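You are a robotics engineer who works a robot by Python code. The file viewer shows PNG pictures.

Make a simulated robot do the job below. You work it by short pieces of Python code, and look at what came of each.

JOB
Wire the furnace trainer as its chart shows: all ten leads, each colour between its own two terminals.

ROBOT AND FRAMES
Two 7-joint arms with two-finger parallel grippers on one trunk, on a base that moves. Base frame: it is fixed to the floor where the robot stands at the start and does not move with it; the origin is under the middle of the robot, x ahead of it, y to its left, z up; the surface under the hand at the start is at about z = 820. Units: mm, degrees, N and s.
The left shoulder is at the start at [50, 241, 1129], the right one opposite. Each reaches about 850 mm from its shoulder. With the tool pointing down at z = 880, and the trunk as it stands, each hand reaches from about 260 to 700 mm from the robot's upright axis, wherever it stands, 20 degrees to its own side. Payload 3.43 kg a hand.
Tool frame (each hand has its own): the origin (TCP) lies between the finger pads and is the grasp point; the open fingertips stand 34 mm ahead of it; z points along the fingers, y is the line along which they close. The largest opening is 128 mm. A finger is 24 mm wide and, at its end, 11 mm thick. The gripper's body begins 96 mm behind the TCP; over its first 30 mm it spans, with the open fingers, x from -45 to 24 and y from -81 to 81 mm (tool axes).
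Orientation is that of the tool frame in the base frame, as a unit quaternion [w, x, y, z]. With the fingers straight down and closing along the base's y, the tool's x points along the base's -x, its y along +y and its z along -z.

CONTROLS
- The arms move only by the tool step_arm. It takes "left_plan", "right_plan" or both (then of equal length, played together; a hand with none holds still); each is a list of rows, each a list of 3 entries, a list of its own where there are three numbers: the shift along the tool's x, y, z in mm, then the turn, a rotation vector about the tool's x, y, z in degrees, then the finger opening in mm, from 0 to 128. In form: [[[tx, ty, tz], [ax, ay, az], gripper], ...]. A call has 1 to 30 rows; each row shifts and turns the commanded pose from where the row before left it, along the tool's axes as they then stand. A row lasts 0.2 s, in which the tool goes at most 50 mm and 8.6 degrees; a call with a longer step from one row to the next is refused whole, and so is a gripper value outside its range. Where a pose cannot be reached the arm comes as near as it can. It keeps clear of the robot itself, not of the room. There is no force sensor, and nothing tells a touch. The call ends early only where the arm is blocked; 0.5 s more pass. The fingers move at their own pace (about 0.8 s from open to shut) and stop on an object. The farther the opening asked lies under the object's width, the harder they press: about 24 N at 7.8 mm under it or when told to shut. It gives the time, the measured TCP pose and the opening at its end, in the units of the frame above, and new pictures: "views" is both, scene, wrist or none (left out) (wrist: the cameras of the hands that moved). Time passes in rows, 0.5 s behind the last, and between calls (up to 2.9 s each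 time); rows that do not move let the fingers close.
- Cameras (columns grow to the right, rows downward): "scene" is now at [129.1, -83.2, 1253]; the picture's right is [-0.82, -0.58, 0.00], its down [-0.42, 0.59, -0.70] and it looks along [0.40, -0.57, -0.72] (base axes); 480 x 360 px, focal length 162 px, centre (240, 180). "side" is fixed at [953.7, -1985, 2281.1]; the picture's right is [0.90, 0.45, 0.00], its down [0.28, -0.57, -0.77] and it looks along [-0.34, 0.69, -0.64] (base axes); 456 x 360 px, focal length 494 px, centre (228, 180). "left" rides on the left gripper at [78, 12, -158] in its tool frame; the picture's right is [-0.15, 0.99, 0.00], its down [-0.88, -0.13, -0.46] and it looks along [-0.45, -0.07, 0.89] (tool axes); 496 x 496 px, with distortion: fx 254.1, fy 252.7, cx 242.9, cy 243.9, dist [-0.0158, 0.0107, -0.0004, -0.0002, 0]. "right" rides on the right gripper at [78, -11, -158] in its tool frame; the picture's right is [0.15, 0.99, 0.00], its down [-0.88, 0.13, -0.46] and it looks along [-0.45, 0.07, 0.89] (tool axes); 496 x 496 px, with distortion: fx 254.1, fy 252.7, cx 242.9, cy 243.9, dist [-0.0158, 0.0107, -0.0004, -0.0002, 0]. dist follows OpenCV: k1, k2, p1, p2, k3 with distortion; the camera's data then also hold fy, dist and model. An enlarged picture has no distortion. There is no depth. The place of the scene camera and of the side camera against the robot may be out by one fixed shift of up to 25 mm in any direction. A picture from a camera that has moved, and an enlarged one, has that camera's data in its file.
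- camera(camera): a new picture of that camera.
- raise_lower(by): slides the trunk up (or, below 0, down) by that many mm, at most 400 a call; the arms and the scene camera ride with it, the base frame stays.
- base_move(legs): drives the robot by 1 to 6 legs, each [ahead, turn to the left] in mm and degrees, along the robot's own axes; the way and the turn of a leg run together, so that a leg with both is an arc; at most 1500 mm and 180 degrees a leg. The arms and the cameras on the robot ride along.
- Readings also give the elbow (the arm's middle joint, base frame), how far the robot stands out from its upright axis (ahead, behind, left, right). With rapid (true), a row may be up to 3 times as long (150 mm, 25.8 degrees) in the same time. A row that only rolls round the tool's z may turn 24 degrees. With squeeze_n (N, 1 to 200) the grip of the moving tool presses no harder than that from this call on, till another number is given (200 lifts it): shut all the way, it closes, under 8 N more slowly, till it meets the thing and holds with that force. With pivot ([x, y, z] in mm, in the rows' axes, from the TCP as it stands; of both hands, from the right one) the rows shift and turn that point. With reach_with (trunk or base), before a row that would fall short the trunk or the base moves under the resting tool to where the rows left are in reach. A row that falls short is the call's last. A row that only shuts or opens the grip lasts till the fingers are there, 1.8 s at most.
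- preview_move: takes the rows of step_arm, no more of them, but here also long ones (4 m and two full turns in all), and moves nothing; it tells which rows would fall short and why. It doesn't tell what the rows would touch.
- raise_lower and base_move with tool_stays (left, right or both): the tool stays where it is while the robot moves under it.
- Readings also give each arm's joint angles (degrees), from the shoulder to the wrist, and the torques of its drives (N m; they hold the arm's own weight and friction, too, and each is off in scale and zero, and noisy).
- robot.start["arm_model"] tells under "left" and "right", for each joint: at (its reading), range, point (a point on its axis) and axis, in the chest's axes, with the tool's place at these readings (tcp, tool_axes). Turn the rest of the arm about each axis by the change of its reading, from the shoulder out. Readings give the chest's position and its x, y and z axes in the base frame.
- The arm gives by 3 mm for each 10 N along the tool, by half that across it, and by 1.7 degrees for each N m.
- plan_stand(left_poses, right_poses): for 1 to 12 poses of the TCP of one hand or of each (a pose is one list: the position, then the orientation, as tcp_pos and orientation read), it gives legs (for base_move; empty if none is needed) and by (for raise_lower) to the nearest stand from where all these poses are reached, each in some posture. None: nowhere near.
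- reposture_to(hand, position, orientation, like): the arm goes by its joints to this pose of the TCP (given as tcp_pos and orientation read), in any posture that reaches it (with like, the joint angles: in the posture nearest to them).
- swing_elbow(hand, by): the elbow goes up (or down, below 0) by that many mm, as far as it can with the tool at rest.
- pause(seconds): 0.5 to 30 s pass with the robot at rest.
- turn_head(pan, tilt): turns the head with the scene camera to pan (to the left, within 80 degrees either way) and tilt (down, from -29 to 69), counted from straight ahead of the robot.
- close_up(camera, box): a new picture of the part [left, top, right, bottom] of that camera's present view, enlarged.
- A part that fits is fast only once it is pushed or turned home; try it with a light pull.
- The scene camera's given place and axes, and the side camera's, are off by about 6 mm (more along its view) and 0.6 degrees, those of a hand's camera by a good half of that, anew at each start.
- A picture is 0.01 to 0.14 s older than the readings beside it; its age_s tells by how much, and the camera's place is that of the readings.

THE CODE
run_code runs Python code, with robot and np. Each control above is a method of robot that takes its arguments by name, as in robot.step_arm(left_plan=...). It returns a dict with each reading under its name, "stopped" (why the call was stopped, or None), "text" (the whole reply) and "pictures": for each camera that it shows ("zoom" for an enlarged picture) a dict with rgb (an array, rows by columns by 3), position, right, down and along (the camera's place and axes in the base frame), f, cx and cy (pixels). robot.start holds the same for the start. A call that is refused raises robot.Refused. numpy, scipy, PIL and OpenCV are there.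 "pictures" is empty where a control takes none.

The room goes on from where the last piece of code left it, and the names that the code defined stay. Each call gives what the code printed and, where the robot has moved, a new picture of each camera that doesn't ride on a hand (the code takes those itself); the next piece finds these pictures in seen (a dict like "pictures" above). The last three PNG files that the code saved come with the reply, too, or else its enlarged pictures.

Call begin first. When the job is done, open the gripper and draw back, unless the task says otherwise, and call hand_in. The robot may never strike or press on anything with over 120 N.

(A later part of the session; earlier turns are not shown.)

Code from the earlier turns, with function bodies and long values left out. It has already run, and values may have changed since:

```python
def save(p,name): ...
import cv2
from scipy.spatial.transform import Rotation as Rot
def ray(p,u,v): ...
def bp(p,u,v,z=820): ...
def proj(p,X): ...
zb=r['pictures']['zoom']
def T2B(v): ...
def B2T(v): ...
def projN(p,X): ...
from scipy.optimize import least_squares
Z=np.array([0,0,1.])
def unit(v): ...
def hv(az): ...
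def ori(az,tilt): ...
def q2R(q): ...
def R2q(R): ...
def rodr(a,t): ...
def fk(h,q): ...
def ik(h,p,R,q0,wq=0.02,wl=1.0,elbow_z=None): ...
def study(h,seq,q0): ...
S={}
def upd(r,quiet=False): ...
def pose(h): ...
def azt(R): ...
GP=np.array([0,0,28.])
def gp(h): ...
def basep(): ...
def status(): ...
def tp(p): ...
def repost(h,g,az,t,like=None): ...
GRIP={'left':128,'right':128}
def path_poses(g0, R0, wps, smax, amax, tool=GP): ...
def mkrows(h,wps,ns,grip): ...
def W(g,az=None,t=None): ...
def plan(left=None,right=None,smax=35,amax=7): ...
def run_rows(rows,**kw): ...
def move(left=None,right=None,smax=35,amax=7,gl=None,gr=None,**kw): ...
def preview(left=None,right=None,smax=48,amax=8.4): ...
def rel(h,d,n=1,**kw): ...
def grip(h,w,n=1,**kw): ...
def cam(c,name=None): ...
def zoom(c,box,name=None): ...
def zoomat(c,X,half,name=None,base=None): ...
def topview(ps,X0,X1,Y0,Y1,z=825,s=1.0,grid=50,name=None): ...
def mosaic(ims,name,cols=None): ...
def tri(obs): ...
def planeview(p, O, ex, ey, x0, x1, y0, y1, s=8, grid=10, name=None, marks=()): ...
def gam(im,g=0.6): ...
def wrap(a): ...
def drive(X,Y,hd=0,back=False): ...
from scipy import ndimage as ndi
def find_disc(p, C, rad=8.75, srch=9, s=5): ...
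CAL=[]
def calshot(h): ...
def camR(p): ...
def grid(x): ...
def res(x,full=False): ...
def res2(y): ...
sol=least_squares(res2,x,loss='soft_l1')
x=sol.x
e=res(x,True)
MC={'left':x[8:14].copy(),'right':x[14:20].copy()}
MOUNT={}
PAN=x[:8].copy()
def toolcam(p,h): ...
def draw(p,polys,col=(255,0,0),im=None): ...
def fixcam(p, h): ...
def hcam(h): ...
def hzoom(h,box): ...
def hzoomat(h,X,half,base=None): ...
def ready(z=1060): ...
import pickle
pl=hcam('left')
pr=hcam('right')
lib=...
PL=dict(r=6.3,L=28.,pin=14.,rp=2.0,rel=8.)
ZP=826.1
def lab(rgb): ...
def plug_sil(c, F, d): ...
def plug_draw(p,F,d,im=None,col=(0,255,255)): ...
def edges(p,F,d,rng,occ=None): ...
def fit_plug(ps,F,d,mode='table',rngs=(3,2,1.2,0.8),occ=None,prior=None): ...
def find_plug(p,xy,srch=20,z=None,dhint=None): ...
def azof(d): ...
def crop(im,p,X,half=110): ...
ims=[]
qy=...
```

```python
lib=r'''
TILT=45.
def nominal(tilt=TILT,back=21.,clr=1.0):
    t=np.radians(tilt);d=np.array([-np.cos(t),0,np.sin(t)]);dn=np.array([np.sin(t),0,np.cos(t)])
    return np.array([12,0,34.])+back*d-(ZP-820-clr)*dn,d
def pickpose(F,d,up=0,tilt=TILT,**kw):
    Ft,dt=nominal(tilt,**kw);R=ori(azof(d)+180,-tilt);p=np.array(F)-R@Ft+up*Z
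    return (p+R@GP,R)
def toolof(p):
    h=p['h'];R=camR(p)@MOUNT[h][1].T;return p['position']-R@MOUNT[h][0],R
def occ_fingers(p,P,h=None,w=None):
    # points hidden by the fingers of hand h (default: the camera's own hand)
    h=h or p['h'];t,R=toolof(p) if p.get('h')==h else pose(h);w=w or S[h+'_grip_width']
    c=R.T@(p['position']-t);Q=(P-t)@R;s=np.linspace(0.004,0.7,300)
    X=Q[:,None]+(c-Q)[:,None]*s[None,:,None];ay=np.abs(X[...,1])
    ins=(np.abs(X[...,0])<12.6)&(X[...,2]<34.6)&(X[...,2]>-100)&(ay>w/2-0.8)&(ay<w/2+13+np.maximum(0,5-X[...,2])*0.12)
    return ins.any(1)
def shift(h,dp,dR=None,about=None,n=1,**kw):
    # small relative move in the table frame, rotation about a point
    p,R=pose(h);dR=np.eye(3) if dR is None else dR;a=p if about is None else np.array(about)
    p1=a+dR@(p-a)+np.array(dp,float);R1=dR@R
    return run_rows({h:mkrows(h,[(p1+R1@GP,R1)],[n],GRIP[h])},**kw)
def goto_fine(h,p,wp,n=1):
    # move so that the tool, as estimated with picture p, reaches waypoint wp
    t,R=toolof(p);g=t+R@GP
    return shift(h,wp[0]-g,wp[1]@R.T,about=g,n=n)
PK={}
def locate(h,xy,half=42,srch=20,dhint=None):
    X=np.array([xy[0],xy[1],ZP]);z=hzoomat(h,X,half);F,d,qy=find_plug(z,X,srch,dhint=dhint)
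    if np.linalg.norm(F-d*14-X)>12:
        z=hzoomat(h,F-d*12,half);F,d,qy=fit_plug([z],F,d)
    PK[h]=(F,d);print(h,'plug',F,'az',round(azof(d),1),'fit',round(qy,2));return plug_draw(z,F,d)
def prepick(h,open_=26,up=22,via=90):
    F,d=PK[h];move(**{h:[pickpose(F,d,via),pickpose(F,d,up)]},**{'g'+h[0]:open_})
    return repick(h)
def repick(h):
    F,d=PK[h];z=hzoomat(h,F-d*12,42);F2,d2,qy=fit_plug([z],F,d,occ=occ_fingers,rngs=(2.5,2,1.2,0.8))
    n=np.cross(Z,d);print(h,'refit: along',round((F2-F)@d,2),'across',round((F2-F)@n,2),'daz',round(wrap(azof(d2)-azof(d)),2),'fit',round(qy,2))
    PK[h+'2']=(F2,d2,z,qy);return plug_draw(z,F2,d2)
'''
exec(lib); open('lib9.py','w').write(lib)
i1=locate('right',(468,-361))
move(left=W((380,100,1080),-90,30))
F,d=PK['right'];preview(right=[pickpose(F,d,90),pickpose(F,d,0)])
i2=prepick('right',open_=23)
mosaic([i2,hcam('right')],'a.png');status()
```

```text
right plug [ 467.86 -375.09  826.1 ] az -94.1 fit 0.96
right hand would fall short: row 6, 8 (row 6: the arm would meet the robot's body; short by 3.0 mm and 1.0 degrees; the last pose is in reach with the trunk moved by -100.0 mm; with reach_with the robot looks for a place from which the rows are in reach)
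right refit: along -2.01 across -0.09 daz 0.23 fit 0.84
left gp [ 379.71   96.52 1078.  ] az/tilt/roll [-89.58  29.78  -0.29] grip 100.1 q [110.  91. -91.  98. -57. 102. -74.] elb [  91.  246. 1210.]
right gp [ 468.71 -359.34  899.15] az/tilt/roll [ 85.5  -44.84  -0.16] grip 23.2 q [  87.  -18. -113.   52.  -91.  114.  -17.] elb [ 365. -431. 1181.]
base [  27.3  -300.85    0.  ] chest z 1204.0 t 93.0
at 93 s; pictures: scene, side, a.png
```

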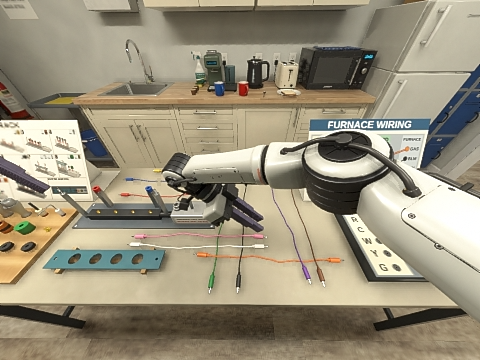

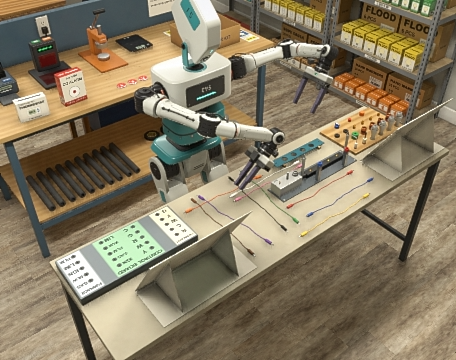

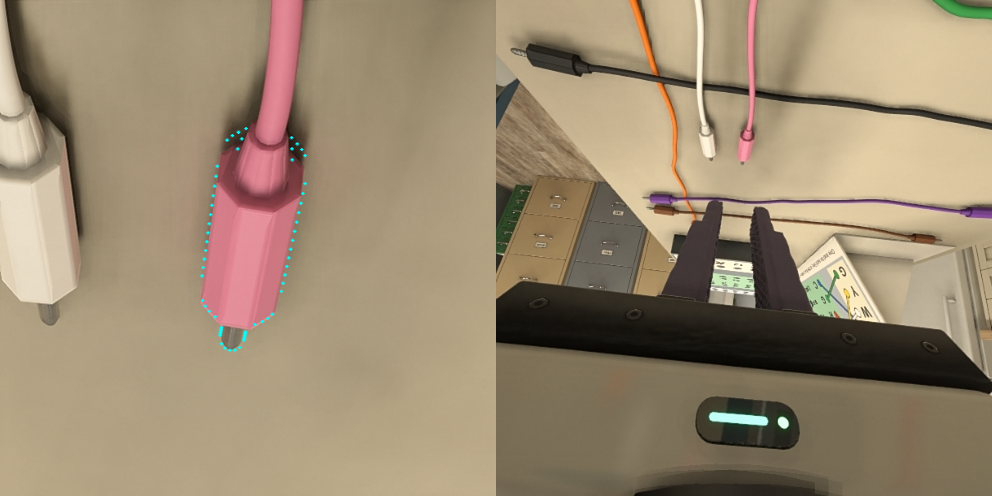

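```python
lib=r'''
def move(left=None,right=None,smax=35,amax=7,gl=None,gr=None,tol=6,**kw):
    if gl is not None: GRIP['left']=gl
    if gr is not None: GRIP['right']=gr
    rows=plan(left,right,smax,amax);n=len(next(iter(rows.values())))
    for i in range(0,n,30):
        exp={}
        for h in rows:
            p,R=pose(h)
            for t,a,g in rows[h][i:i+30]: p=p+R@np.array(t);R=R@Rot.from_rotvec(np.radians(a)).as_matrix()
            exp[h]=(p,R)
        r=upd(robot.step_arm(**{h+'_plan':rows[h][i:i+30] for h in rows},**kw))
        if r['stopped']: raise RuntimeError('stopped: '+str(r['stopped']))
        for h in rows:
            p,R=pose(h);e=np.linalg.norm(p-exp[h][0]);ea=np.degrees(Rot.from_matrix(R.T@exp[h][1]).magnitude())
            if e>tol or ea>2.5:
                status();raise RuntimeError(f'{h} short by {e:.1f} mm {ea:.1f} deg: '+r['text'][:300])
    return r
def trunk(z):
    by=z-S['chest position'][2]
    if abs(by)>8: upd(robot.raise_lower(by=float(by)))
def ikchk(h,wp,base=None,cz=None,q0=None):
    x,y,a=basep() if base is None else base;cz=cz or S['chest position'][2];Rz=Rot.from_euler('z',a,degrees=True).as_matrix()
    p=Rz.T@(wp[0]-wp[1]@GP-[x,y,cz]);q,e,el=ik(h,p,Rz.T@wp[1],q0 if q0 is not None else [90,30,-100,100,-85,90,-30],wq=0.005)
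    return q,e,Rz@el+[x,y,cz]
'''
exec(lib); open('lib10.py','w').write(lib)
for cz in(1100,1160,1220):
  for X in(330,430,530):
    print(cz,X,[ (Y,ikchk('right',W((X,Y,834),90,-45),(0,0,0),cz)[0][[1,3,5]].round(0).astype(int).tolist()) for Y in(-100,-200,-300,-400)])
move(right=[W((460,-380,960),88,-25),W((420,-440,1040),90,20)])
```

```text
1100 330 [(-100, [-11, 96, 100]), (-200, [4, 113, 95]), (-300, [24, 125, 98]), (-400, [48, 130, 104])]
1100 430 [(-100, [-13, 75, 101]), (-200, [4, 93, 97]), (-300, [22, 104, 98]), (-400, [40, 108, 100])]
1100 530 [(-100, [-19, 40, 106]), (-200, [-1, 65, 99]), (-300, [15, 77, 98]), (-400, [30, 82, 96])]
1160 330 [(-100, [-12, 92, 100]), (-200, [4, 109, 96]), (-300, [24, 120, 99]), (-400, [47, 126, 103])]
1160 430 [(-100, [-13, 71, 101]), (-200, [4, 89, 97]), (-300, [22, 100, 97]), (-400, [39, 104, 98])]
1160 530 [(-100, [-21, 32, 105]), (-200, [-2, 60, 98]), (-300, [14, 72, 95]), (-400, [30, 78, 95])]
1220 330 [(-100, [-12, 86, 100]), (-200, [4, 103, 97]), (-300, [24, 114, 99]), (-400, [45, 119, 100])]
1220 430 [(-100, [-13, 63, 101]), (-200, [3, 82, 96]), (-300, [21, 93, 96]), (-400, [38, 98, 95])]
1220 530 [(-100, [-23, 19, 105]), (-200, [-4, 51, 96]), (-300, [14, 65, 95]), (-400, [27, 71, 90])]
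at 95 s; pictures: scene, side
```

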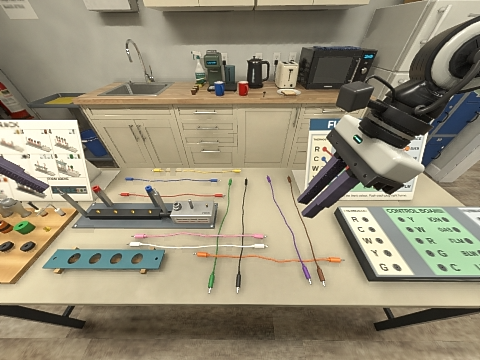

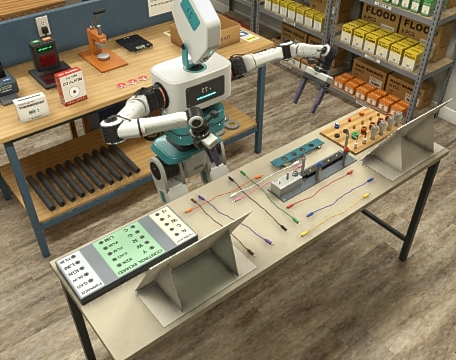

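```python
ready(1080);drive(20,-130,0);trunk(1150)
move(right=W((450,-400,950),90,0),gr=70)
i1=locate('right',(468,-361))
F,d=PK['right'];preview(right=[pickpose(F,d,90),pickpose(F,d,0)])
i2=prepick('right',open_=23)
mosaic([i1,i2],'a.png');status()
```

```text
left gp [ 403.06 -155.84 1079.07] az/tilt/roll [-90.33  19.91   0.2 ] grip 100.1 q [ 123.   56. -105.  118.  -58.   76.  -31.] elb [ 238.  184. 1300.]
right gp [ 408.26 -440.1  1080.39] az/tilt/roll [89.88 20.   -0.12] grip 23.2 q [109.  54. -88. 116. -63.  83. -26.] elb [ 263. -784. 1266.]
base [  27.3  -300.85    0.  ] chest z 1202.6 t 97.6
Traceback (most recent call last):
  File "code22", line 2, in <module>
    ready(1080);drive(20,-130,0);trunk(1150)
    ~~~~~^^^^^^
RuntimeError: left short by 6.5 mm 0.4 deg: t: 97.6
left_tcp_pos: [303.6, -303.0, 1105.4]
left_orientation: [-0.147, -0.527, 0.832, -0.091]
left_grip_width: 100.1
left_joint angles: [123.2, 56.4, -104.7, 117.7, -57.6, 76.5, -31.3]
left_joint torques: [14.26, -1.6, 9.41, -2.26, 0.11, -0.57, 0.03]
left_elbow: [293.2, 66.5, 1299.6]
right_tcp_pos
at 98 s; pictures: scene, side
```

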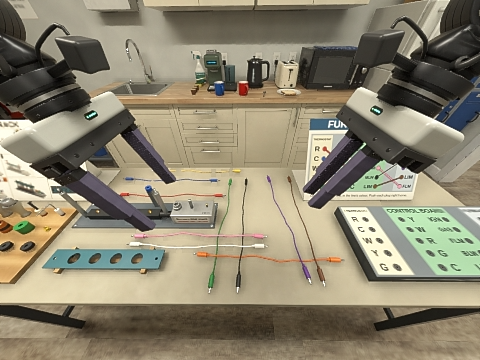

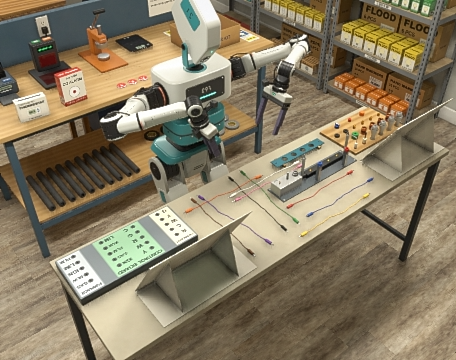

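```python
move.__defaults__=(None,None,35,7,None,None,12)
upd(robot.pause(seconds=0.5));status()
drive(20,-130,0);trunk(1150)
move(right=W((450,-400,950),90,0),gr=70)
i1=locate('right',(468,-361))
F,d=PK['right'];preview(right=[pickpose(F,d,90),pickpose(F,d,0)])
i2=prepick('right',open_=23)
mosaic([i1,i2],'a.png');status()
```

```text
left gp [ 403.45 -155.32 1079.2 ] az/tilt/roll [-90.14  20.04   0.04] grip 100.1 q [ 123.   57. -105.  118.  -58.   76.  -32.] elb [ 235.  182. 1299.]
right gp [ 408.26 -440.1  1080.19] az/tilt/roll [89.88 20.   -0.12] grip 23.2 q [109.  54. -88. 116. -63.  83. -26.] elb [ 263. -784. 1266.]
base [  27.26 -300.76    0.  ] chest z 1202.4 t 98.1
base [  18.89 -130.44   -0.9 ]
right plug [ 467.39 -374.89  826.1 ] az -94.0 fit 0.92
every row is in reach
right refit: along -2.81 across -0.56 daz 0.2 fit 0.9
left gp [ 397.52   12.63 1025.72] az/tilt/roll [-91.09  20.18   0.09] grip 100.1 q [ 123.   57. -104.  118.  -58.   76.  -31.] elb [ 235.  353. 1246.]
right gp [ 468.63 -358.4   855.52] az/tilt/roll [ 85.89 -45.35  -0.19] grip 23.0 q [ 101.    8. -125.   85.  -87.  102.  -15.] elb [ 369. -405. 1196.]
base [  18.94 -130.53   -0.9 ] chest z 1150.3 t 112.4
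at 112 s; pictures: scene, side, a.png
```

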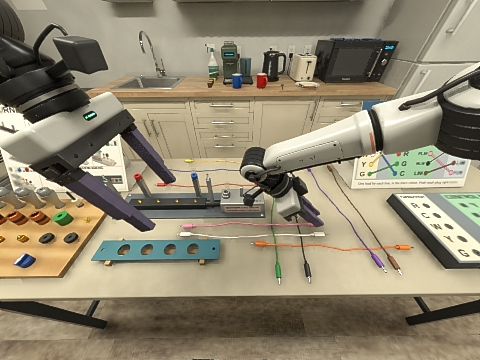

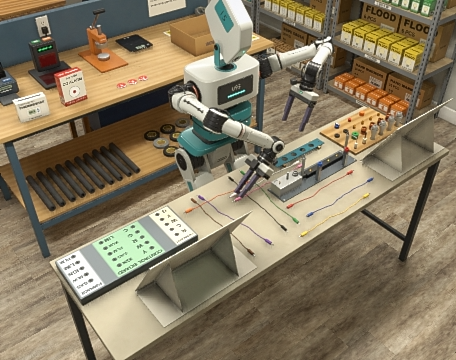

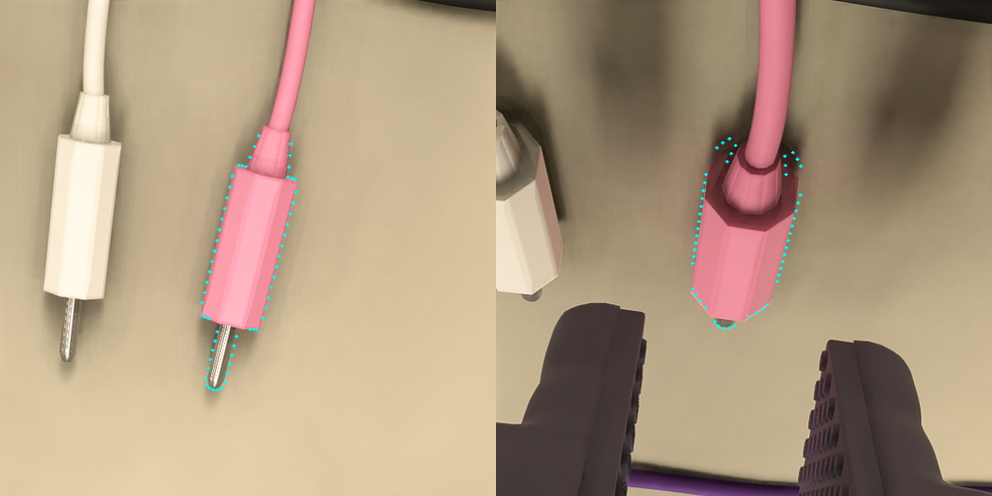

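```python
lib=r'''
ZP=825.6;PL['r']=6.15
def locate(h,xy,half=42,srch=20,dhint=None):
    X=np.array([xy[0],xy[1],ZP]);z=hzoomat(h,X,half);F,d,qy=find_plug(z,X,srch,dhint=dhint)
    if np.linalg.norm(F-d*14-X)>12:
        z=hzoomat(h,F-d*12,half);F,d,qy=fit_plug([z],F,d)
    PK[h]=(F,d);PK[h+'1']=z;print(h,'plug',F,'az',round(azof(d),1),'fit',round(qy,2));return plug_draw(z,F,d)
def best_plug(h):
    F,d=PK[h];F2,d2,z2,qy=PK[h+'2'];z1=PK[h+'1']
    X,e=tri([(z1,proj(z1,F)),(z2,proj(z2,F2))]);o,v=ray(z2,*proj(z2,F2));X=o+v*((X-o)@v)
    print(h,'triangulated',X,'miss',e)
    return X,unit(d*0.6+d2*0.4)
def descend(h,clr=0.8):
    X,d=best_plug(h);assert abs(X[2]-ZP)<3.5
    goto_fine(h,PK[h+'2'][2],pickpose(X,d,0,clr=clr),n=3)
    z=hzoomat(h,X-d*12,42);t,R=toolof(z);print('corner z',(t+R@[12,0,34])[2],'plug in tool',R.T@(X-t),'nominal',nominal(clr=clr)[0])
    PK[h+'3']=(X,d);HOLD[h]=(R.T@(X-t)*[1,0,1],unit(R.T@d*[1,0,1]))
    return plug_draw(z,X,d)
HOLD={}
def heldpic(h,half=42,drawit=True):
    Ft,dt=HOLD[h];u,v=proj(toolcam(cam(h),h),Ft-dt*12);z=toolcam(zoom(h,[u-half,v-half,u+half,v+half]),h)
    return (plug_draw(z,Ft,dt) if drawit else z['rgb']),z
'''
exec(lib); open('lib11.py','w').write(lib)
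PK['right1']=None
# the overhead picture of the last call was not kept; its ray is rebuilt from the pose it was taken in
z1=dict(PK['right2'][2]);R0=ori(90,0);t0=np.array([450,-400,950.])-R0@GP;z1['position']=t0+R0@MOUNT['right'][0];z1['right'],z1['down'],z1['along']=(R0@MOUNT['right'][1]).T;PK['right1']=z1
i1=descend('right')
grip('right',0);print(S['right_grip_width'])
i2,_=heldpic('right')
mosaic([i1,i2],'a.png');status()
```

```text
right triangulated [ 466.95 -375.1   824.46] miss [0.29 0.29]
corner z 820.9721023860183 plug in tool [-5.61 -0.57 46.5 ] nominal [-6.24  0.   45.46]
11.0
left gp [ 397.75   12.62 1025.62] az/tilt/roll [-91.09  20.18   0.09] grip 100.1 q [ 123.   57. -104.  118.  -58.   76.  -31.] elb [ 235.  353. 1246.]
right gp [ 467.96 -357.7   834.08] az/tilt/roll [ 85.92 -44.65   0.35] grip 11.0 q [  98.    7. -126.   84.  -88.  100.  -14.] elb [ 373. -398. 1179.]
base [  18.94 -130.53   -0.9 ] chest z 1150.3 t 114.2
at 114 s; pictures: scene, side, a.png
```

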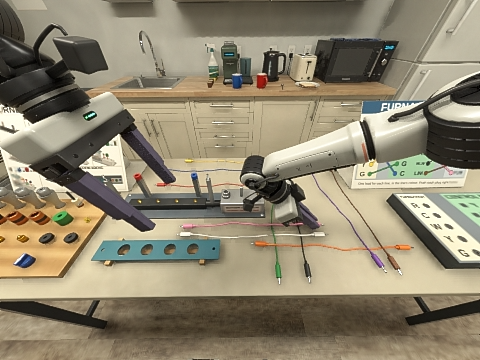

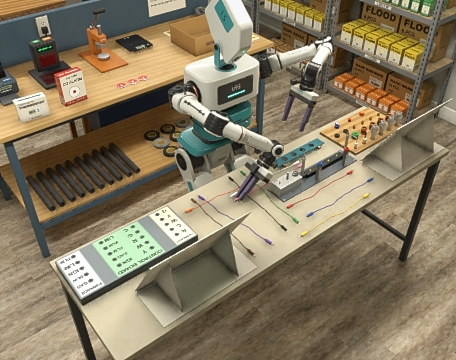

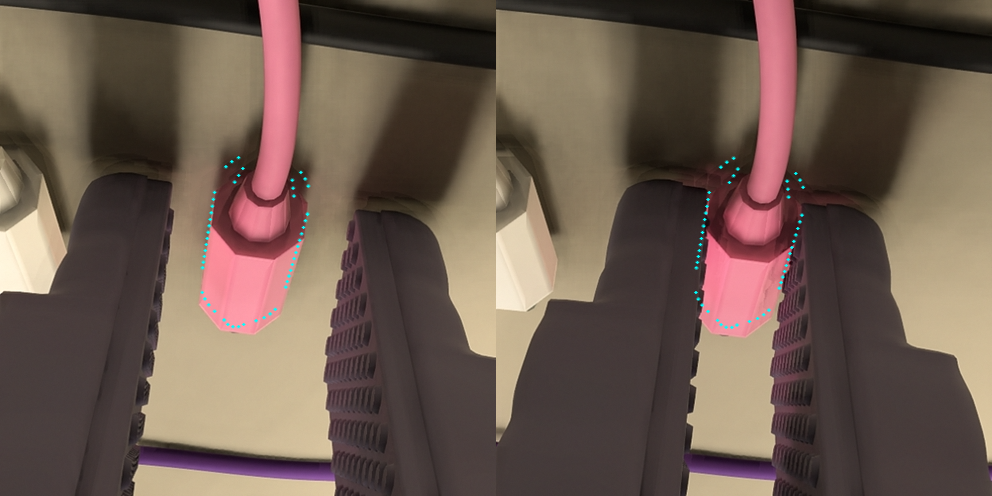

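```python
g=gp('right')
move(right=[W(g+[0,0,30],86,-45),W((455,-370,920),90,-10),W((450,-380,940),90,45)],smax=25,amax=6)
i2,_=heldpic('right');ps=cam('scene');z=zoomat('scene',(450,-200,880),110,base=ps)
mosaic([i2,hcam('right'),z],'a.png');status()
```

```text
left gp [ 397.67   12.67 1025.53] az/tilt/roll [-91.1   20.27   0.15] grip 100.1 q [ 123.   57. -104.  118.  -58.   77.  -31.] elb [ 239.  352. 1242.]
right gp [ 451.68 -379.18  939.9 ] az/tilt/roll [90.14 44.72  0.11] grip 11.0 q [  96.   73. -102.   98.  -45.   69.  -77.] elb [ 168. -666. 1154.]
base [  18.85 -130.57   -0.9 ] chest z 1147.6 t 118.3
at 119 s; pictures: scene, side, a.png
```

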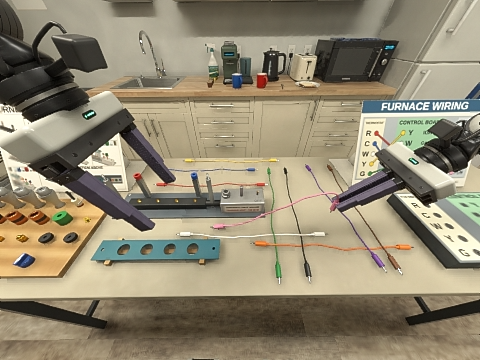

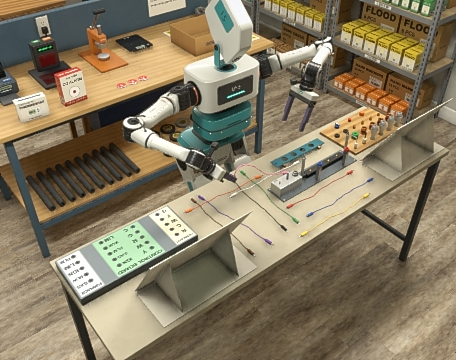

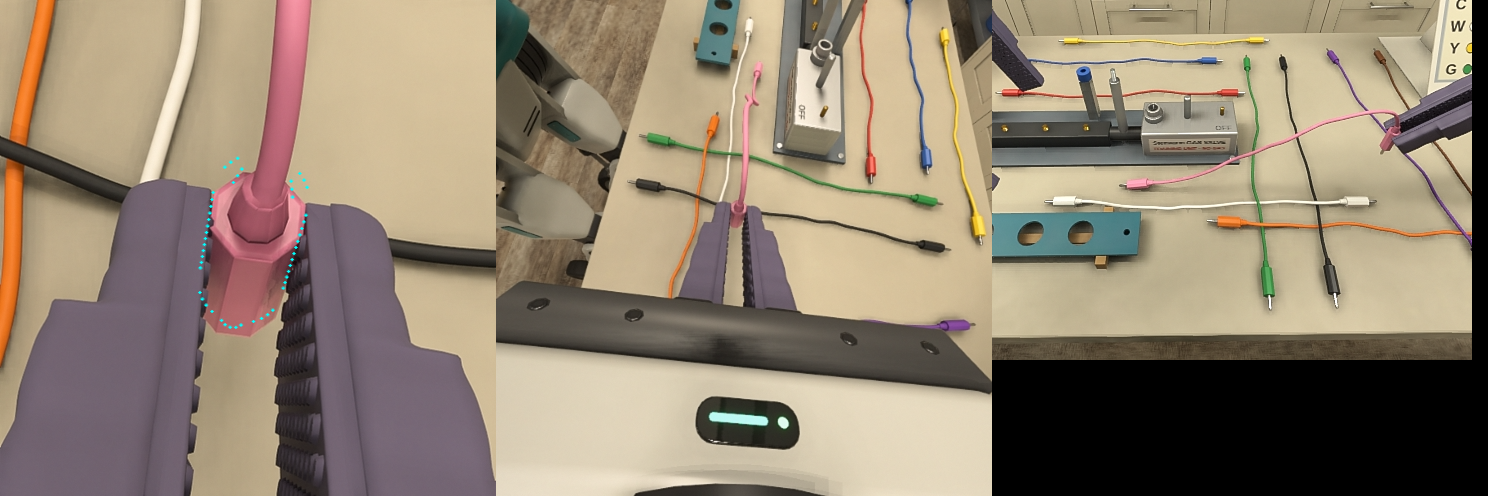

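```python
move(left=W((350,200,1030),-90,30))
trunk(1220)
move(right=[W((450,-260,1080),90,45),W((445,-190,1180),90,45),W((440,-200,1290),90,45)],smax=18)
ims=[]
for i in range(4):
    ims.append(zoom('scene',[170,60,410,300]));upd(robot.pause(seconds=0.7))
mosaic(ims,'a.png',4);status()
```

```text
left gp [ 350.35  203.08 1101.67] az/tilt/roll [-89.97  30.08   0.06] grip 100.1 q [ 124.   93. -101.  112.  -55.   98.  -61.] elb [  83.  420. 1219.]
right gp [ 441.04 -200.66 1292.52] az/tilt/roll [90.03 45.33  0.02] grip 11.0 q [124.  46. -90.  91. -36.  77. -38.] elb [ 255. -583. 1353.]
base [  18.94 -130.53   -0.9 ] chest z 1221.1 t 129.9
at 130 s; pictures: scene, side, a.png
```

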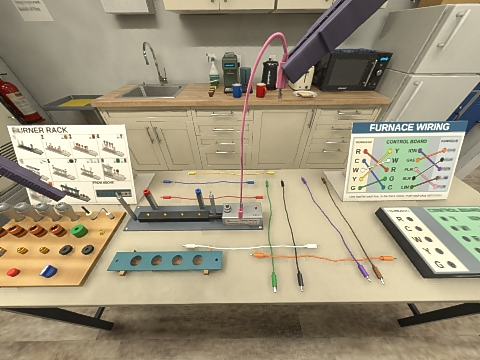

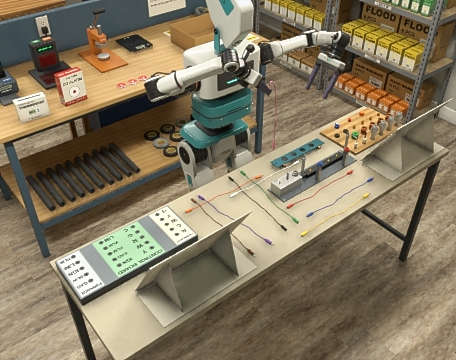

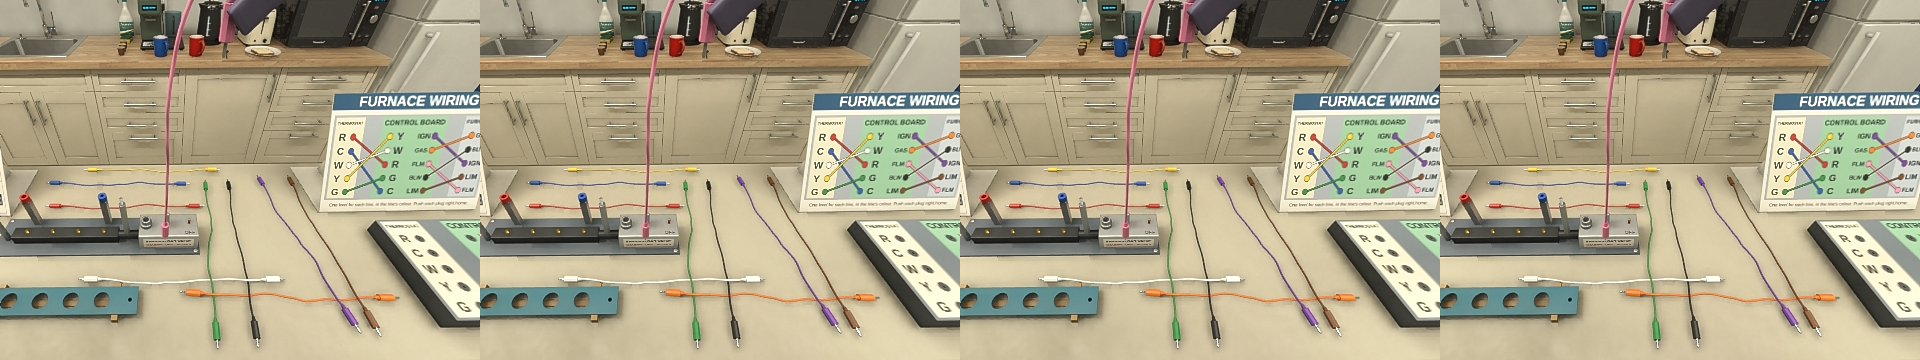

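```python
lib=r'''
COL={}
def sil_poly(p,F,d,grow=0):
    n=unit(np.cross(d,[0.3,0.7,0.1]));m=np.cross(n,d);t=np.linspace(0,2*np.pi,16,endpoint=False);r=PL['r']+grow
    P=np.array([F+d*e+r*(np.cos(a)*n+np.sin(a)*m) for e in(grow,-PL['L']-grow) for a in t]);u,v=projN(p,P)
    return cv2.convexHull(np.c_[u,v].astype('float32'))[:,0]
def plug_colour(p,F,d):
    m=np.zeros(p['rgb'].shape[:2],'uint8');cv2.fillConvexPoly(m,np.round(sil_poly(p,F,d,-2)).astype('int32'),1);return np.median(lab(p['rgb'])[m>0],0)
def colsim(g,col):
    # likeness to a lead's colour, tolerant of shading
    k=(g[...,0:1]+16)/(col[0]+16);k=np.clip(k,0.6,1.6);e=(g-np.concatenate([k*(col[0]+16)-16,k*col[1],k*col[2]],-1))
    ch=np.hypot(col[1],col[2]);s=7+0.22*ch
    return np.exp(-0.5*((e[...,1]**2+e[...,2]**2)/s**2+(e[...,0]/10)**2+(np.log(k[...,0])/(0.22 if (ch<18 and col[0]>60) else 0.7))**2))
def search_plug(p,F0,d,col,rad=30):
    sim=colsim(cv2.GaussianBlur(lab(p['rgb']),(0,0),1),col).astype('float32');c=proj(p,F0);dist=(F0-p['position'])@p['along'];sc=p['f']/dist
    k=int(45*sc);v=unit(F0-p['position']);best=None
    for ang in(0,-7,7,-14,14):
        dd=Rot.from_rotvec(v*np.radians(ang)).apply(d);a=np.zeros((2*k+1,2*k+1),'float32');b=a.copy()
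        cv2.fillConvexPoly(a,np.round(sil_poly(p,F0,dd,-0.7)-c+k).astype('int32'),1);cv2.fillConvexPoly(b,np.round(sil_poly(p,F0,dd,4)-c+k).astype('int32'),1)
        b2=b*0;cv2.fillConvexPoly(b2,np.round(sil_poly(p,F0,dd,0.7)-c+k).astype('int32'),1);b-=b2
        r=cv2.filter2D(sim,-1,a/a.sum()-b/b.sum(),borderType=cv2.BORDER_CONSTANT);yy,xx=np.mgrid[:r.shape[0],:r.shape[1]];r[np.hypot(xx-c[0],yy-c[1])>rad*sc]=-9
        i,j=np.unravel_index(r.argmax(),r.shape)
        if best is None or r[i,j]>best[0]: best=(r[i,j],j,i,dd)
    o,w=ray(p,best[1],best[2]);return o+w*dist/(w@p['along']),best[3],best[0]
def holdpose(Ft,dt,F,az,d=-Z):
    # tool waypoint that puts the plug (Ft,dt in the tool) at F along d, heading az
    t=np.degrees(np.arctan2(-dt[0],dt[2]));R=ori(az,t);c=np.cross(R@dt,d);s=np.linalg.norm(c)
    if s>1e-9: R=Rot.from_rotvec(c/s*np.arctan2(s,(R@dt)@d)).as_matrix()@R
    return (np.array(F)-R@Ft+R@GP,R)
def plugof(h,p=None):
    t,R=pose(h) if p is None else toolof(p);return t+R@HOLD[h][0],R@HOLD[h][1]
'''
exec(lib); open('lib12.py','w').write(lib)
COL['pink']=plug_colour(PK['right2'][2],*PK['right2'][:2]);print(COL)
Fh,_=plugof('right');print(Fh)
F0=Fh+[0,60,-290]
move(left=W(F0+[-50,75,45],-55,55),gl=60)
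pa=hcam('left');za=hzoomat('left',F0,80,pa)
move(left=W(F0+[45,75,45],-122,55))
pb=hcam('left');zb=hzoomat('left',F0,80,pb)
Fa,da,sa=search_plug(za,F0,-Z,COL['pink'],50);Fb,db,sb=search_plug(zb,F0,-Z,COL['pink'],50)
X,e=tri([(za,proj(za,Fa)),(zb,proj(zb,Fb))]);print(sa,sb,X,e)
F,d,qy=fit_plug([za,zb],X,unit(da+db),mode='free');print(F,d,qy,F-Fh)
mosaic([plug_draw(za,F,d),plug_draw(zb,F,d)],'a.png')
```

```text
{'pink': array([63.81, 36.5 ,  8.67], dtype=float32)}
[ 441.04 -191.44 1275.52]
left gp [ 379.      6.59 1049.09] az/tilt/roll [-63.9   48.62  -1.46] grip 60.3 q [ 108.   90. -108.  144.  -82.   42.  -13.] elb [ 102.  418. 1225.]
right gp [ 440.86 -200.52 1292.52] az/tilt/roll [90.03 45.33  0.02] grip 11.0 q [124.  46. -90.  91. -36.  77. -38.] elb [ 255. -583. 1353.]
base [  18.8  -130.48   -0.9 ] chest z 1221.1 t 131.8
Traceback (most recent call last):
  File "code27", line 38, in <module>
    move(left=W(F0+[-50,75,45],-55,55),gl=60)
    ~~~~^^^^^^^^^^^^^^^^^^^^^^^^^^^^^^^^^^^^^
RuntimeError: left short by 66.9 mm 11.0 deg: t: 131.8
left_tcp_pos: [345.4, -133.2, 1067.6]
left_orientation: [0.28, 0.647, -0.642, 0.302]
left_grip_width: 60.3
left_joint angles: [107.9, 89.5, -107.5, 144.0, -81.5, 42.0, -12.7]
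left_joint torques: [6.52, -1.3, 7.33, -0.28, 0.2, -1.15, 0.02]
left_elbow: [269.4, 335.4, 1224.7]
left hand out of
at 132 s; pictures: scene, side
```

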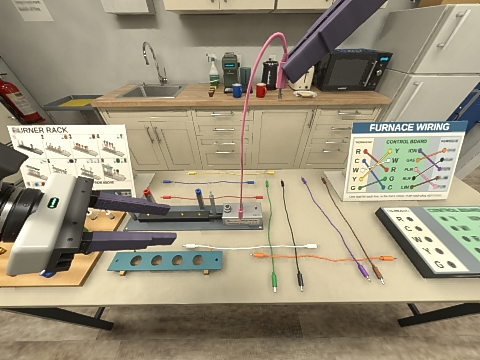

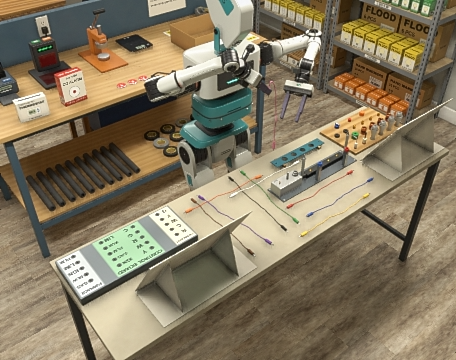

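```python
move(left=W(F0+[-55,70,40],-90,55),gl=60)
pa=hcam('left');za=hzoomat('left',F0,80,pa)
move(left=W(F0+[60,60,40],-130,55))
pb=hcam('left');zb=hzoomat('left',F0,80,pb)
Fa,da,sa=search_plug(za,F0,-Z,COL['pink'],50);Fb,db,sb=search_plug(zb,F0,-Z,COL['pink'],50)
X,e=tri([(za,proj(za,Fa)),(zb,proj(zb,Fb))]);print(sa,sb,X,e)
F,d,qy=fit_plug([za,zb],X,unit(da+db),mode='free');print(F,d,qy,F-Fh)
mosaic([plug_draw(za,F,d),plug_draw(zb,F,d)],'a.png');status()
```

```text
0.8544601 0.84547406 [ 438.18 -139.25  982.01] [1.39 1.39]
[ 438.68 -138.78  980.16] [-0.    0.01 -1.  ] 0.8548253099491251 [  -2.36   52.67 -295.36]
left gp [ 499.83  -72.33 1026.68] az/tilt/roll [-130.04   55.11   -0.4 ] grip 60.3 q [  88.   25.  -95.   51.  -34.   96. -103.] elb [ 365.  217. 1213.]
right gp [ 440.73 -200.47 1292.52] az/tilt/roll [90.03 45.33  0.02] grip 11.0 q [124.  46. -91.  92. -36.  76. -38.] elb [ 253. -588. 1355.]
base [  18.85 -130.57   -0.9 ] chest z 1225.2 t 134.6
at 135 s; pictures: scene, side, a.png
```

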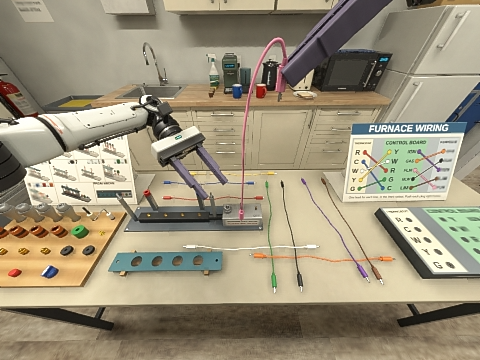

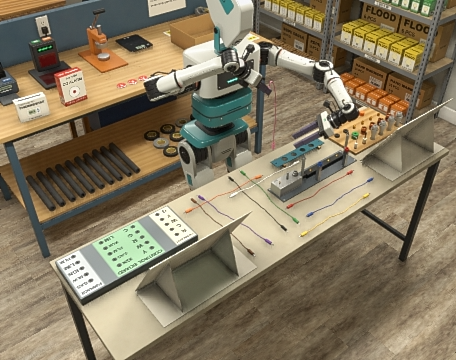

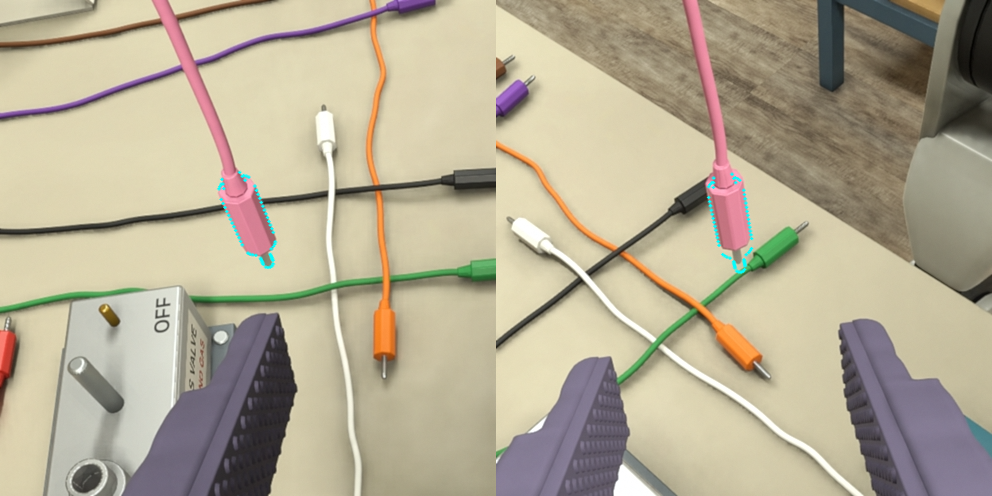

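```python
lib=r'''
def airnom(tilt=TILT,depth=11.,b=5.):
    t=np.radians(tilt);d=np.array([-np.cos(t),0,np.sin(t)]);dn=np.array([np.sin(t),0,np.cos(t)])
    return np.array([12,0,34.])+(b+24*np.cos(t))*d-depth*dn,d
AZ={'left':-90,'right':90}
def air_pre(h,F,d,views,col,az=None,tilt=TILT):
    az=AZ[h]+basep()[2] if az is None else az;Ft,dt=airnom(tilt)
    move(**{h:holdpose(Ft,dt,F-hv(az)*45+Z*3,az,d)},**{'g'+h[0]:40})
    upd(robot.pause(seconds=0.5))
    z=hzoomat(h,F-d*12,50);Fc,dc,sc=search_plug(z,F,d,COL[col],12);Fc,dc,qc=fit_plug([z],Fc,d,mode='free',prior=[2,2,2,3,3,3,.3],occ=occ_fingers)
    obs=[(z,proj(z,Fc))]+views;X,e=tri(obs);o,v=ray(*obs[0]);X=o+v*((X-o)@v)
    print(h,'air plug',X,'was',F,'miss',e,'score',round(float(sc),2),round(qc,2));PK[h+'A']=(X,d,z,az,tilt)
    return plug_draw(z,X,d)
def air_in(h):
    X,d,z,az,tilt=PK[h+'A'];Ft,dt=airnom(tilt)
    goto_fine(h,z,holdpose(Ft,dt,X,az,d),n=3);HOLD[h]=(Ft,dt)
    return heldpic(h)[0]
'''
exec(lib); open('lib13.py','w').write(lib)
views=[(za,proj(za,Fa)),(zb,proj(zb,Fb))]
i1=air_pre('left',F,-Z,views,'pink')
i2=air_in('left')
mosaic([i1,i2],'a.png');status()
```

```text
Traceback (most recent call last):
  File "code29", line 22, in <module>
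    i1=air_pre('left',F,-Z,views,'pink')
TypeError: ray() missing 1 required positional argument: 'v'
at 138 s; pictures: scene, side, 213_zoom.png
```

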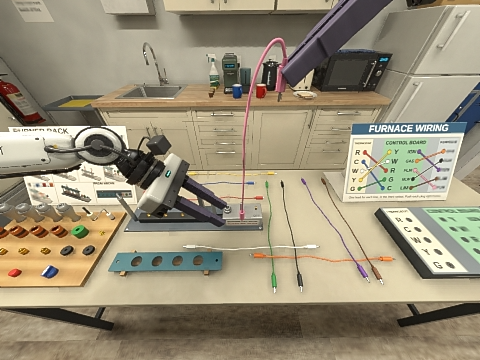

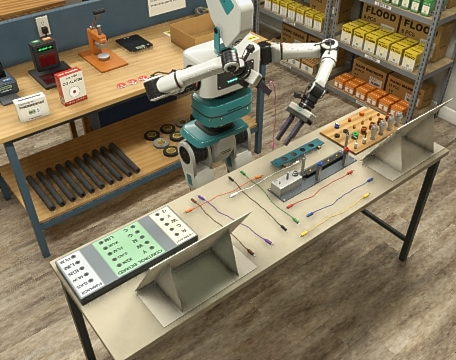

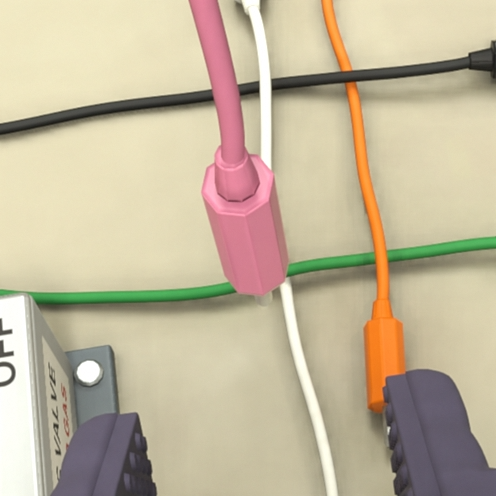

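```python
lib=open('lib13.py').read().replace("o,v=ray(*obs[0])","o,v=ray(obs[0][0],*obs[0][1])");exec(lib);open('lib13.py','w').write(lib)
i1=air_pre('left',F,-Z,views,'pink')
i2=air_in('left')
mosaic([i1,i2],'a.png');status()
```

```text
left air plug [ 437.76 -140.8   982.13] was [ 438.68 -138.78  980.16] miss [0.9  1.85 0.97] score 0.86 1.0
left gp [ 436.06 -137.32  999.82] az/tilt/roll [-91.01  45.05   0.45] grip 40.2 q [ 100.   45. -110.  112.  -59.   37.  -41.] elb [ 311.  312. 1258.]
right gp [ 440.9  -200.61 1292.62] az/tilt/roll [90.03 45.33  0.02] grip 11.0 q [124.  46. -91.  92. -36.  76. -38.] elb [ 253. -588. 1355.]
base [  18.85 -130.57   -0.9 ] chest z 1225.3 t 139.7
at 140 s; pictures: scene, side, a.png
```

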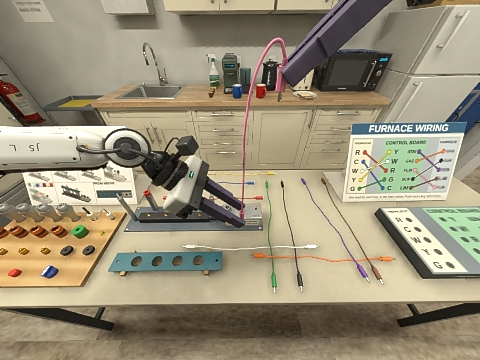

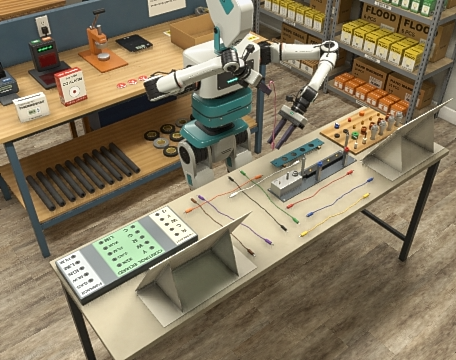

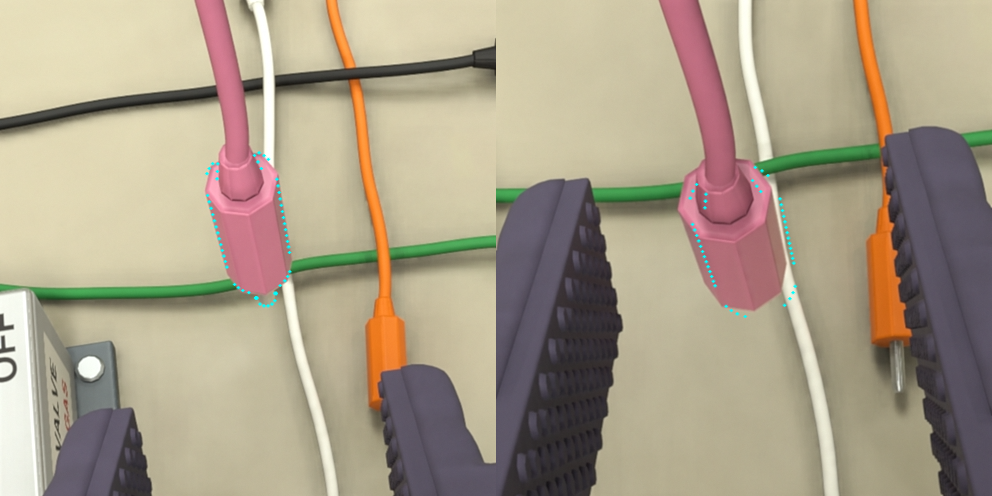

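```python
grip('left',0);print(S['left_grip_width'])
x,y,a=basep()
def HP(h,F,az=None): return holdpose(*HOLD[h],np.array(F,float),AZ[h] if az is None else az)
move(left=[HP('left',(440,y+50,1020)),HP('left',(430,y+60,1030))],right=[HP('right',(440,y-90,1180)),HP('right',(430,y-60,1030))],smax=25)
pl=hcam('left');pr=hcam('right');ps=cam('scene')
ims=[]
for h,o,po in(('left','right',pr),('right','left',pl)):
    F,d=plugof(h);z=hzoomat(o,F-d*8,42,po);ims.append(plug_draw(z,F,d))
ims.append(zoomat('scene',(430,y,1040),70,base=ps))
mosaic([pl,pr],'b.png');mosaic(ims,'a.png');status()
```

```text
11.4
left gp [ 432.84  -68.22 1045.69] az/tilt/roll [-89.97  45.26  -0.15] grip 11.4 q [ 104.   58. -106.  116.  -54.   48.  -46.] elb [ 256.  360. 1264.]
right gp [ 425.97 -202.88 1046.87] az/tilt/roll [90.04 45.48 -0.01] grip 11.0 q [ 101.   57. -102.  115.  -54.   49.  -47.] elb [ 241. -625. 1258.]
base [  18.85 -130.57   -0.9 ] chest z 1225.3 t 143.2
at 143 s; pictures: scene, side, b.png, a.png
```

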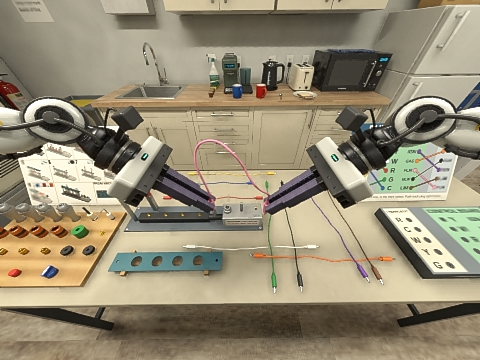

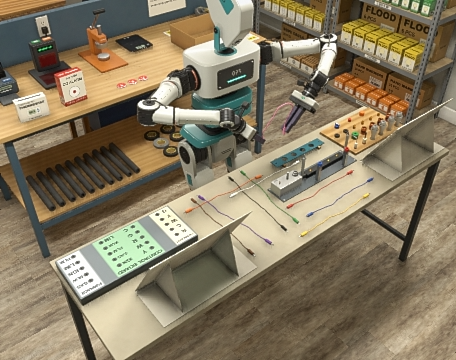

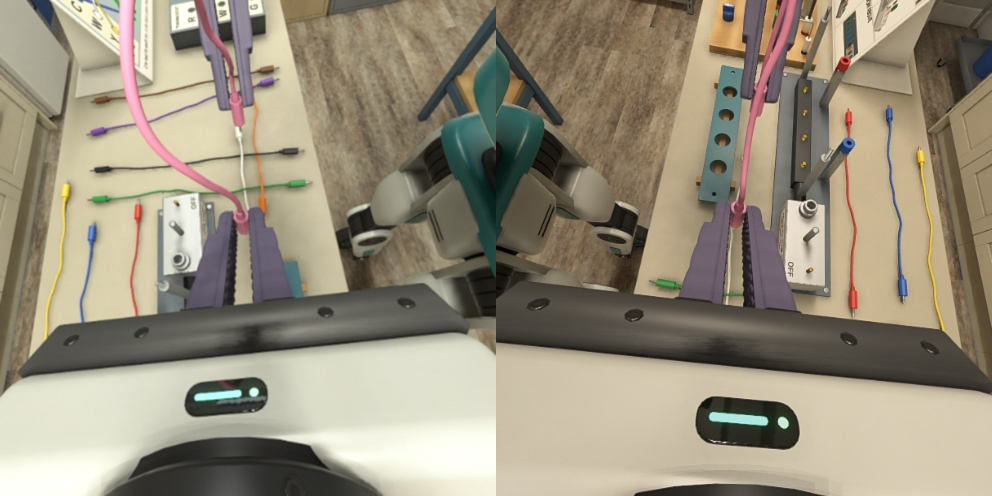

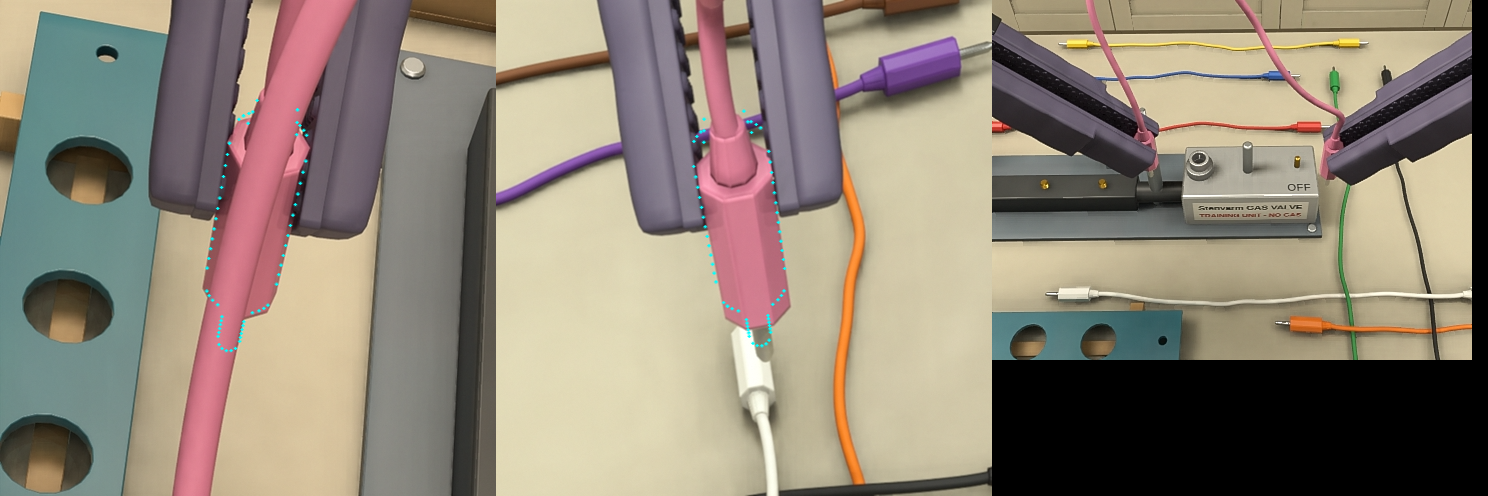

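```python
lib=r'''
GR=grid(PAN)
SOCK={(c,r):GR(np.array([c]),np.array([r]))[0] for c in range(4) for r in range(5)}
WIRE=dict(red=((0,0),(1,2)),blue=((0,1),(1,4)),white=((0,2),(1,1)),yellow=((0,3),(1,0)),green=((0,4),(1,3)),
          purple=((2,0),(3,2)),orange=((2,1),(3,0)),pink=((2,2),(3,4)),black=((2,3),(3,1)),brown=((2,4),(3,3)))
USED=set()
def HP(h,F,az=None): return holdpose(*HOLD[h],np.array(F,float),AZ[h] if az is None else az)
def withpose(p,ref):
    q=dict(p)
    for k in('position','right','down','along'): q[k]=ref[k]
    return q
def register(pics,srch=5,verbose=True,sig=(0.9,0.2)):
    p0=pics[0];ob=[]
    for q in pics:
        q=withpose(q,p0)
        for k,C in SOCK.items():
            u,v=proj(q,C);H,W_=q['rgb'].shape[:2]
            if not(5<u<W_-5 and 5<v<H-5): continue
            d=find_disc(q,C,rad=9,srch=srch)
            if d is not None and d[2]>0.6 and abs(d[3]-9)<0.5 and d[1]<0.2:
                uv=proj(q,d[0]);ob.append((k,C,(uv[0]-q['cx'])/q['f'],(uv[1]-q['cy'])/q['f'],1. if d[2]>0.85 else 0.4))
    if not ob:
        print('no sockets seen');return dict(p0,nreg=0)
    G=np.array([o[1] for o in ob]);xy=np.array([o[2:4] for o in ob]);w=np.array([o[4] for o in ob]);R0=camR(p0);c0=p0['position'];piv=toolof(p0)[0] if 'h' in p0 else c0
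    def ap(x):
        Rn=Rot.from_rotvec(np.radians(x[3:])).as_matrix();return piv+x[:3]+Rn@(c0-piv),Rn@R0
    def f(x):
        c,R=ap(x);d=(G-c)@R;return np.r_[((d[:,:2]/d[:,2:]-xy)*d[:,2:]*w[:,None]/0.08).ravel(),x[:3]/sig[0],x[3:]/sig[1]]
    s=least_squares(f,np.zeros(6),loss='soft_l1');c,R=ap(s.x)
    q=dict(p0);q['position']=c;q['right'],q['down'],q['along']=R.T;q['nreg']=len({o[0] for o in ob})
    if verbose: print(' reg',p0.get('h'),'n',q['nreg'],'corr',s.x,'rms',round(float(np.std(s.fun[:-6])*0.08),2))
    return q
def regcam(h,verbose=True):
    return register([hzoom(h,[120,0,370,250]),hzoom(h,[130,110,350,330])],verbose=verbose)
def rzoom(h,ref,X,half=42):
    # tight picture with the registered pose
    raw=dict(ref);raw.update(f=254.1,fy=252.7,cx=242.9,cy=243.9,dist=np.array([-0.0158,0.0107,-0.0004,-0.0002,0]))
    u,v=proj(raw,X);u=np.clip(u,half,496-half);v=np.clip(v,half,496-half)
    q=withpose(zoom(h,[u-half,v-half,u+half,v+half]),ref);q['h']=h;return q
def occ_by(t,R,w):
    def occ(p,P):
        c=R.T@(p['position']-t);Q=(P-t)@R;s=np.linspace(0.004,0.5,300)
        X=Q[:,None]+(c-Q)[:,None]*s[None,:,None];ay=np.abs(X[...,1])
        ins=(np.abs(X[...,0])<13)&(X[...,2]<35)&(X[...,2]>-100)&(ay>w/2+0.3)&(ay<w/2+13+np.maximum(0,5-X[...,2])*0.12)
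        near=(np.abs(Q[:,0])<13)&(Q[:,2]<35)&(np.abs(Q[:,1])>w/2-1.2)
        return ins.any(1)|near
    return occ
OTH={'left':'right','right':'left'}
def measure(h,refs,rngs=(3,2.5,2,1.2,0.8),store=True):
    o=OTH[h];t,R=toolof(refs[h]);F,d=plugof(h,refs[h])
    z1=rzoom(h,refs[h],F-d*10);z2=rzoom(o,refs[o],F-d*8)
    F2,d2,qy=fit_plug([z1,z2],F,d,mode='free',rngs=rngs,occ=occ_by(t,R,12),prior=[2,2,2,1.5,3,3,.3])
    Ft,dt=R.T@(F2-t),R.T@d2;print(h,'in hand',Ft,'angle',np.degrees([np.arctan2(-dt[0],dt[2]),np.arcsin(dt[1])]),'change',F2-F,'fit',round(qy,2))
    if store: HOLD[h]=(Ft,dt)
    return [plug_draw(z1,F2,d2),plug_draw(z2,F2,d2)]
'''
exec(lib); open('lib14.py','w').write(lib)
drive(10,-930,0)
sL,sR=[SOCK[k] for k in WIRE['pink']];print(sL,sR)
move(left=[HP('left',sL+[0,0,120]),HP('left',sL+[0,0,45])],right=[HP('right',sR+[0,0,120]),HP('right',sR+[0,0,45])],smax=25)
refs={h:regcam(h) for h in('left','right')}
ims=measure('left',refs)+measure('right',refs)
mosaic(ims,'a.png',4);mosaic([cam('left'),cam('right')],'b.png');status()
```

```text
base [ -23.11 -917.75   -2.5 ]
[ 437.31 -961.77  860.15] [  365.6  -1076.95   860.15]
 reg left n 8 corr [ 0.02 -0.43  0.3  -0.11  0.01 -0.04] rms 0.04
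 reg right n 11 corr [-0.02 -0.05 -0.06 -0.03 -0.05 -0.03] rms 0.02
left in hand [-10.35   0.3   43.35] angle [45.73 -0.11] change [-0.29 -1.81 -0.44] fit 0.91
right in hand [-7.69 -0.26 46.22] angle [44.81  0.17] change [-0.25 -1.66 -1.28] fit 0.88
left gp [ 437.25 -960.6   920.5 ] az/tilt/roll [-89.87  45.    -0.14] grip 11.4 q [  88.   36. -110.   99.  -63.   31.  -46.] elb [ 307. -523. 1214.]
right gp [  365.28 -1087.51   918.44] az/tilt/roll [90.21 45.4  -0.01] grip 11.0 q [  82.   68. -105.  109.  -54.   48.  -74.] elb [  139. -1447.  1207.]
base [ -23.11 -917.75   -2.5 ] chest z 1231.1 t 157.4
at 157 s; pictures: scene, side, a.png, b.png
```

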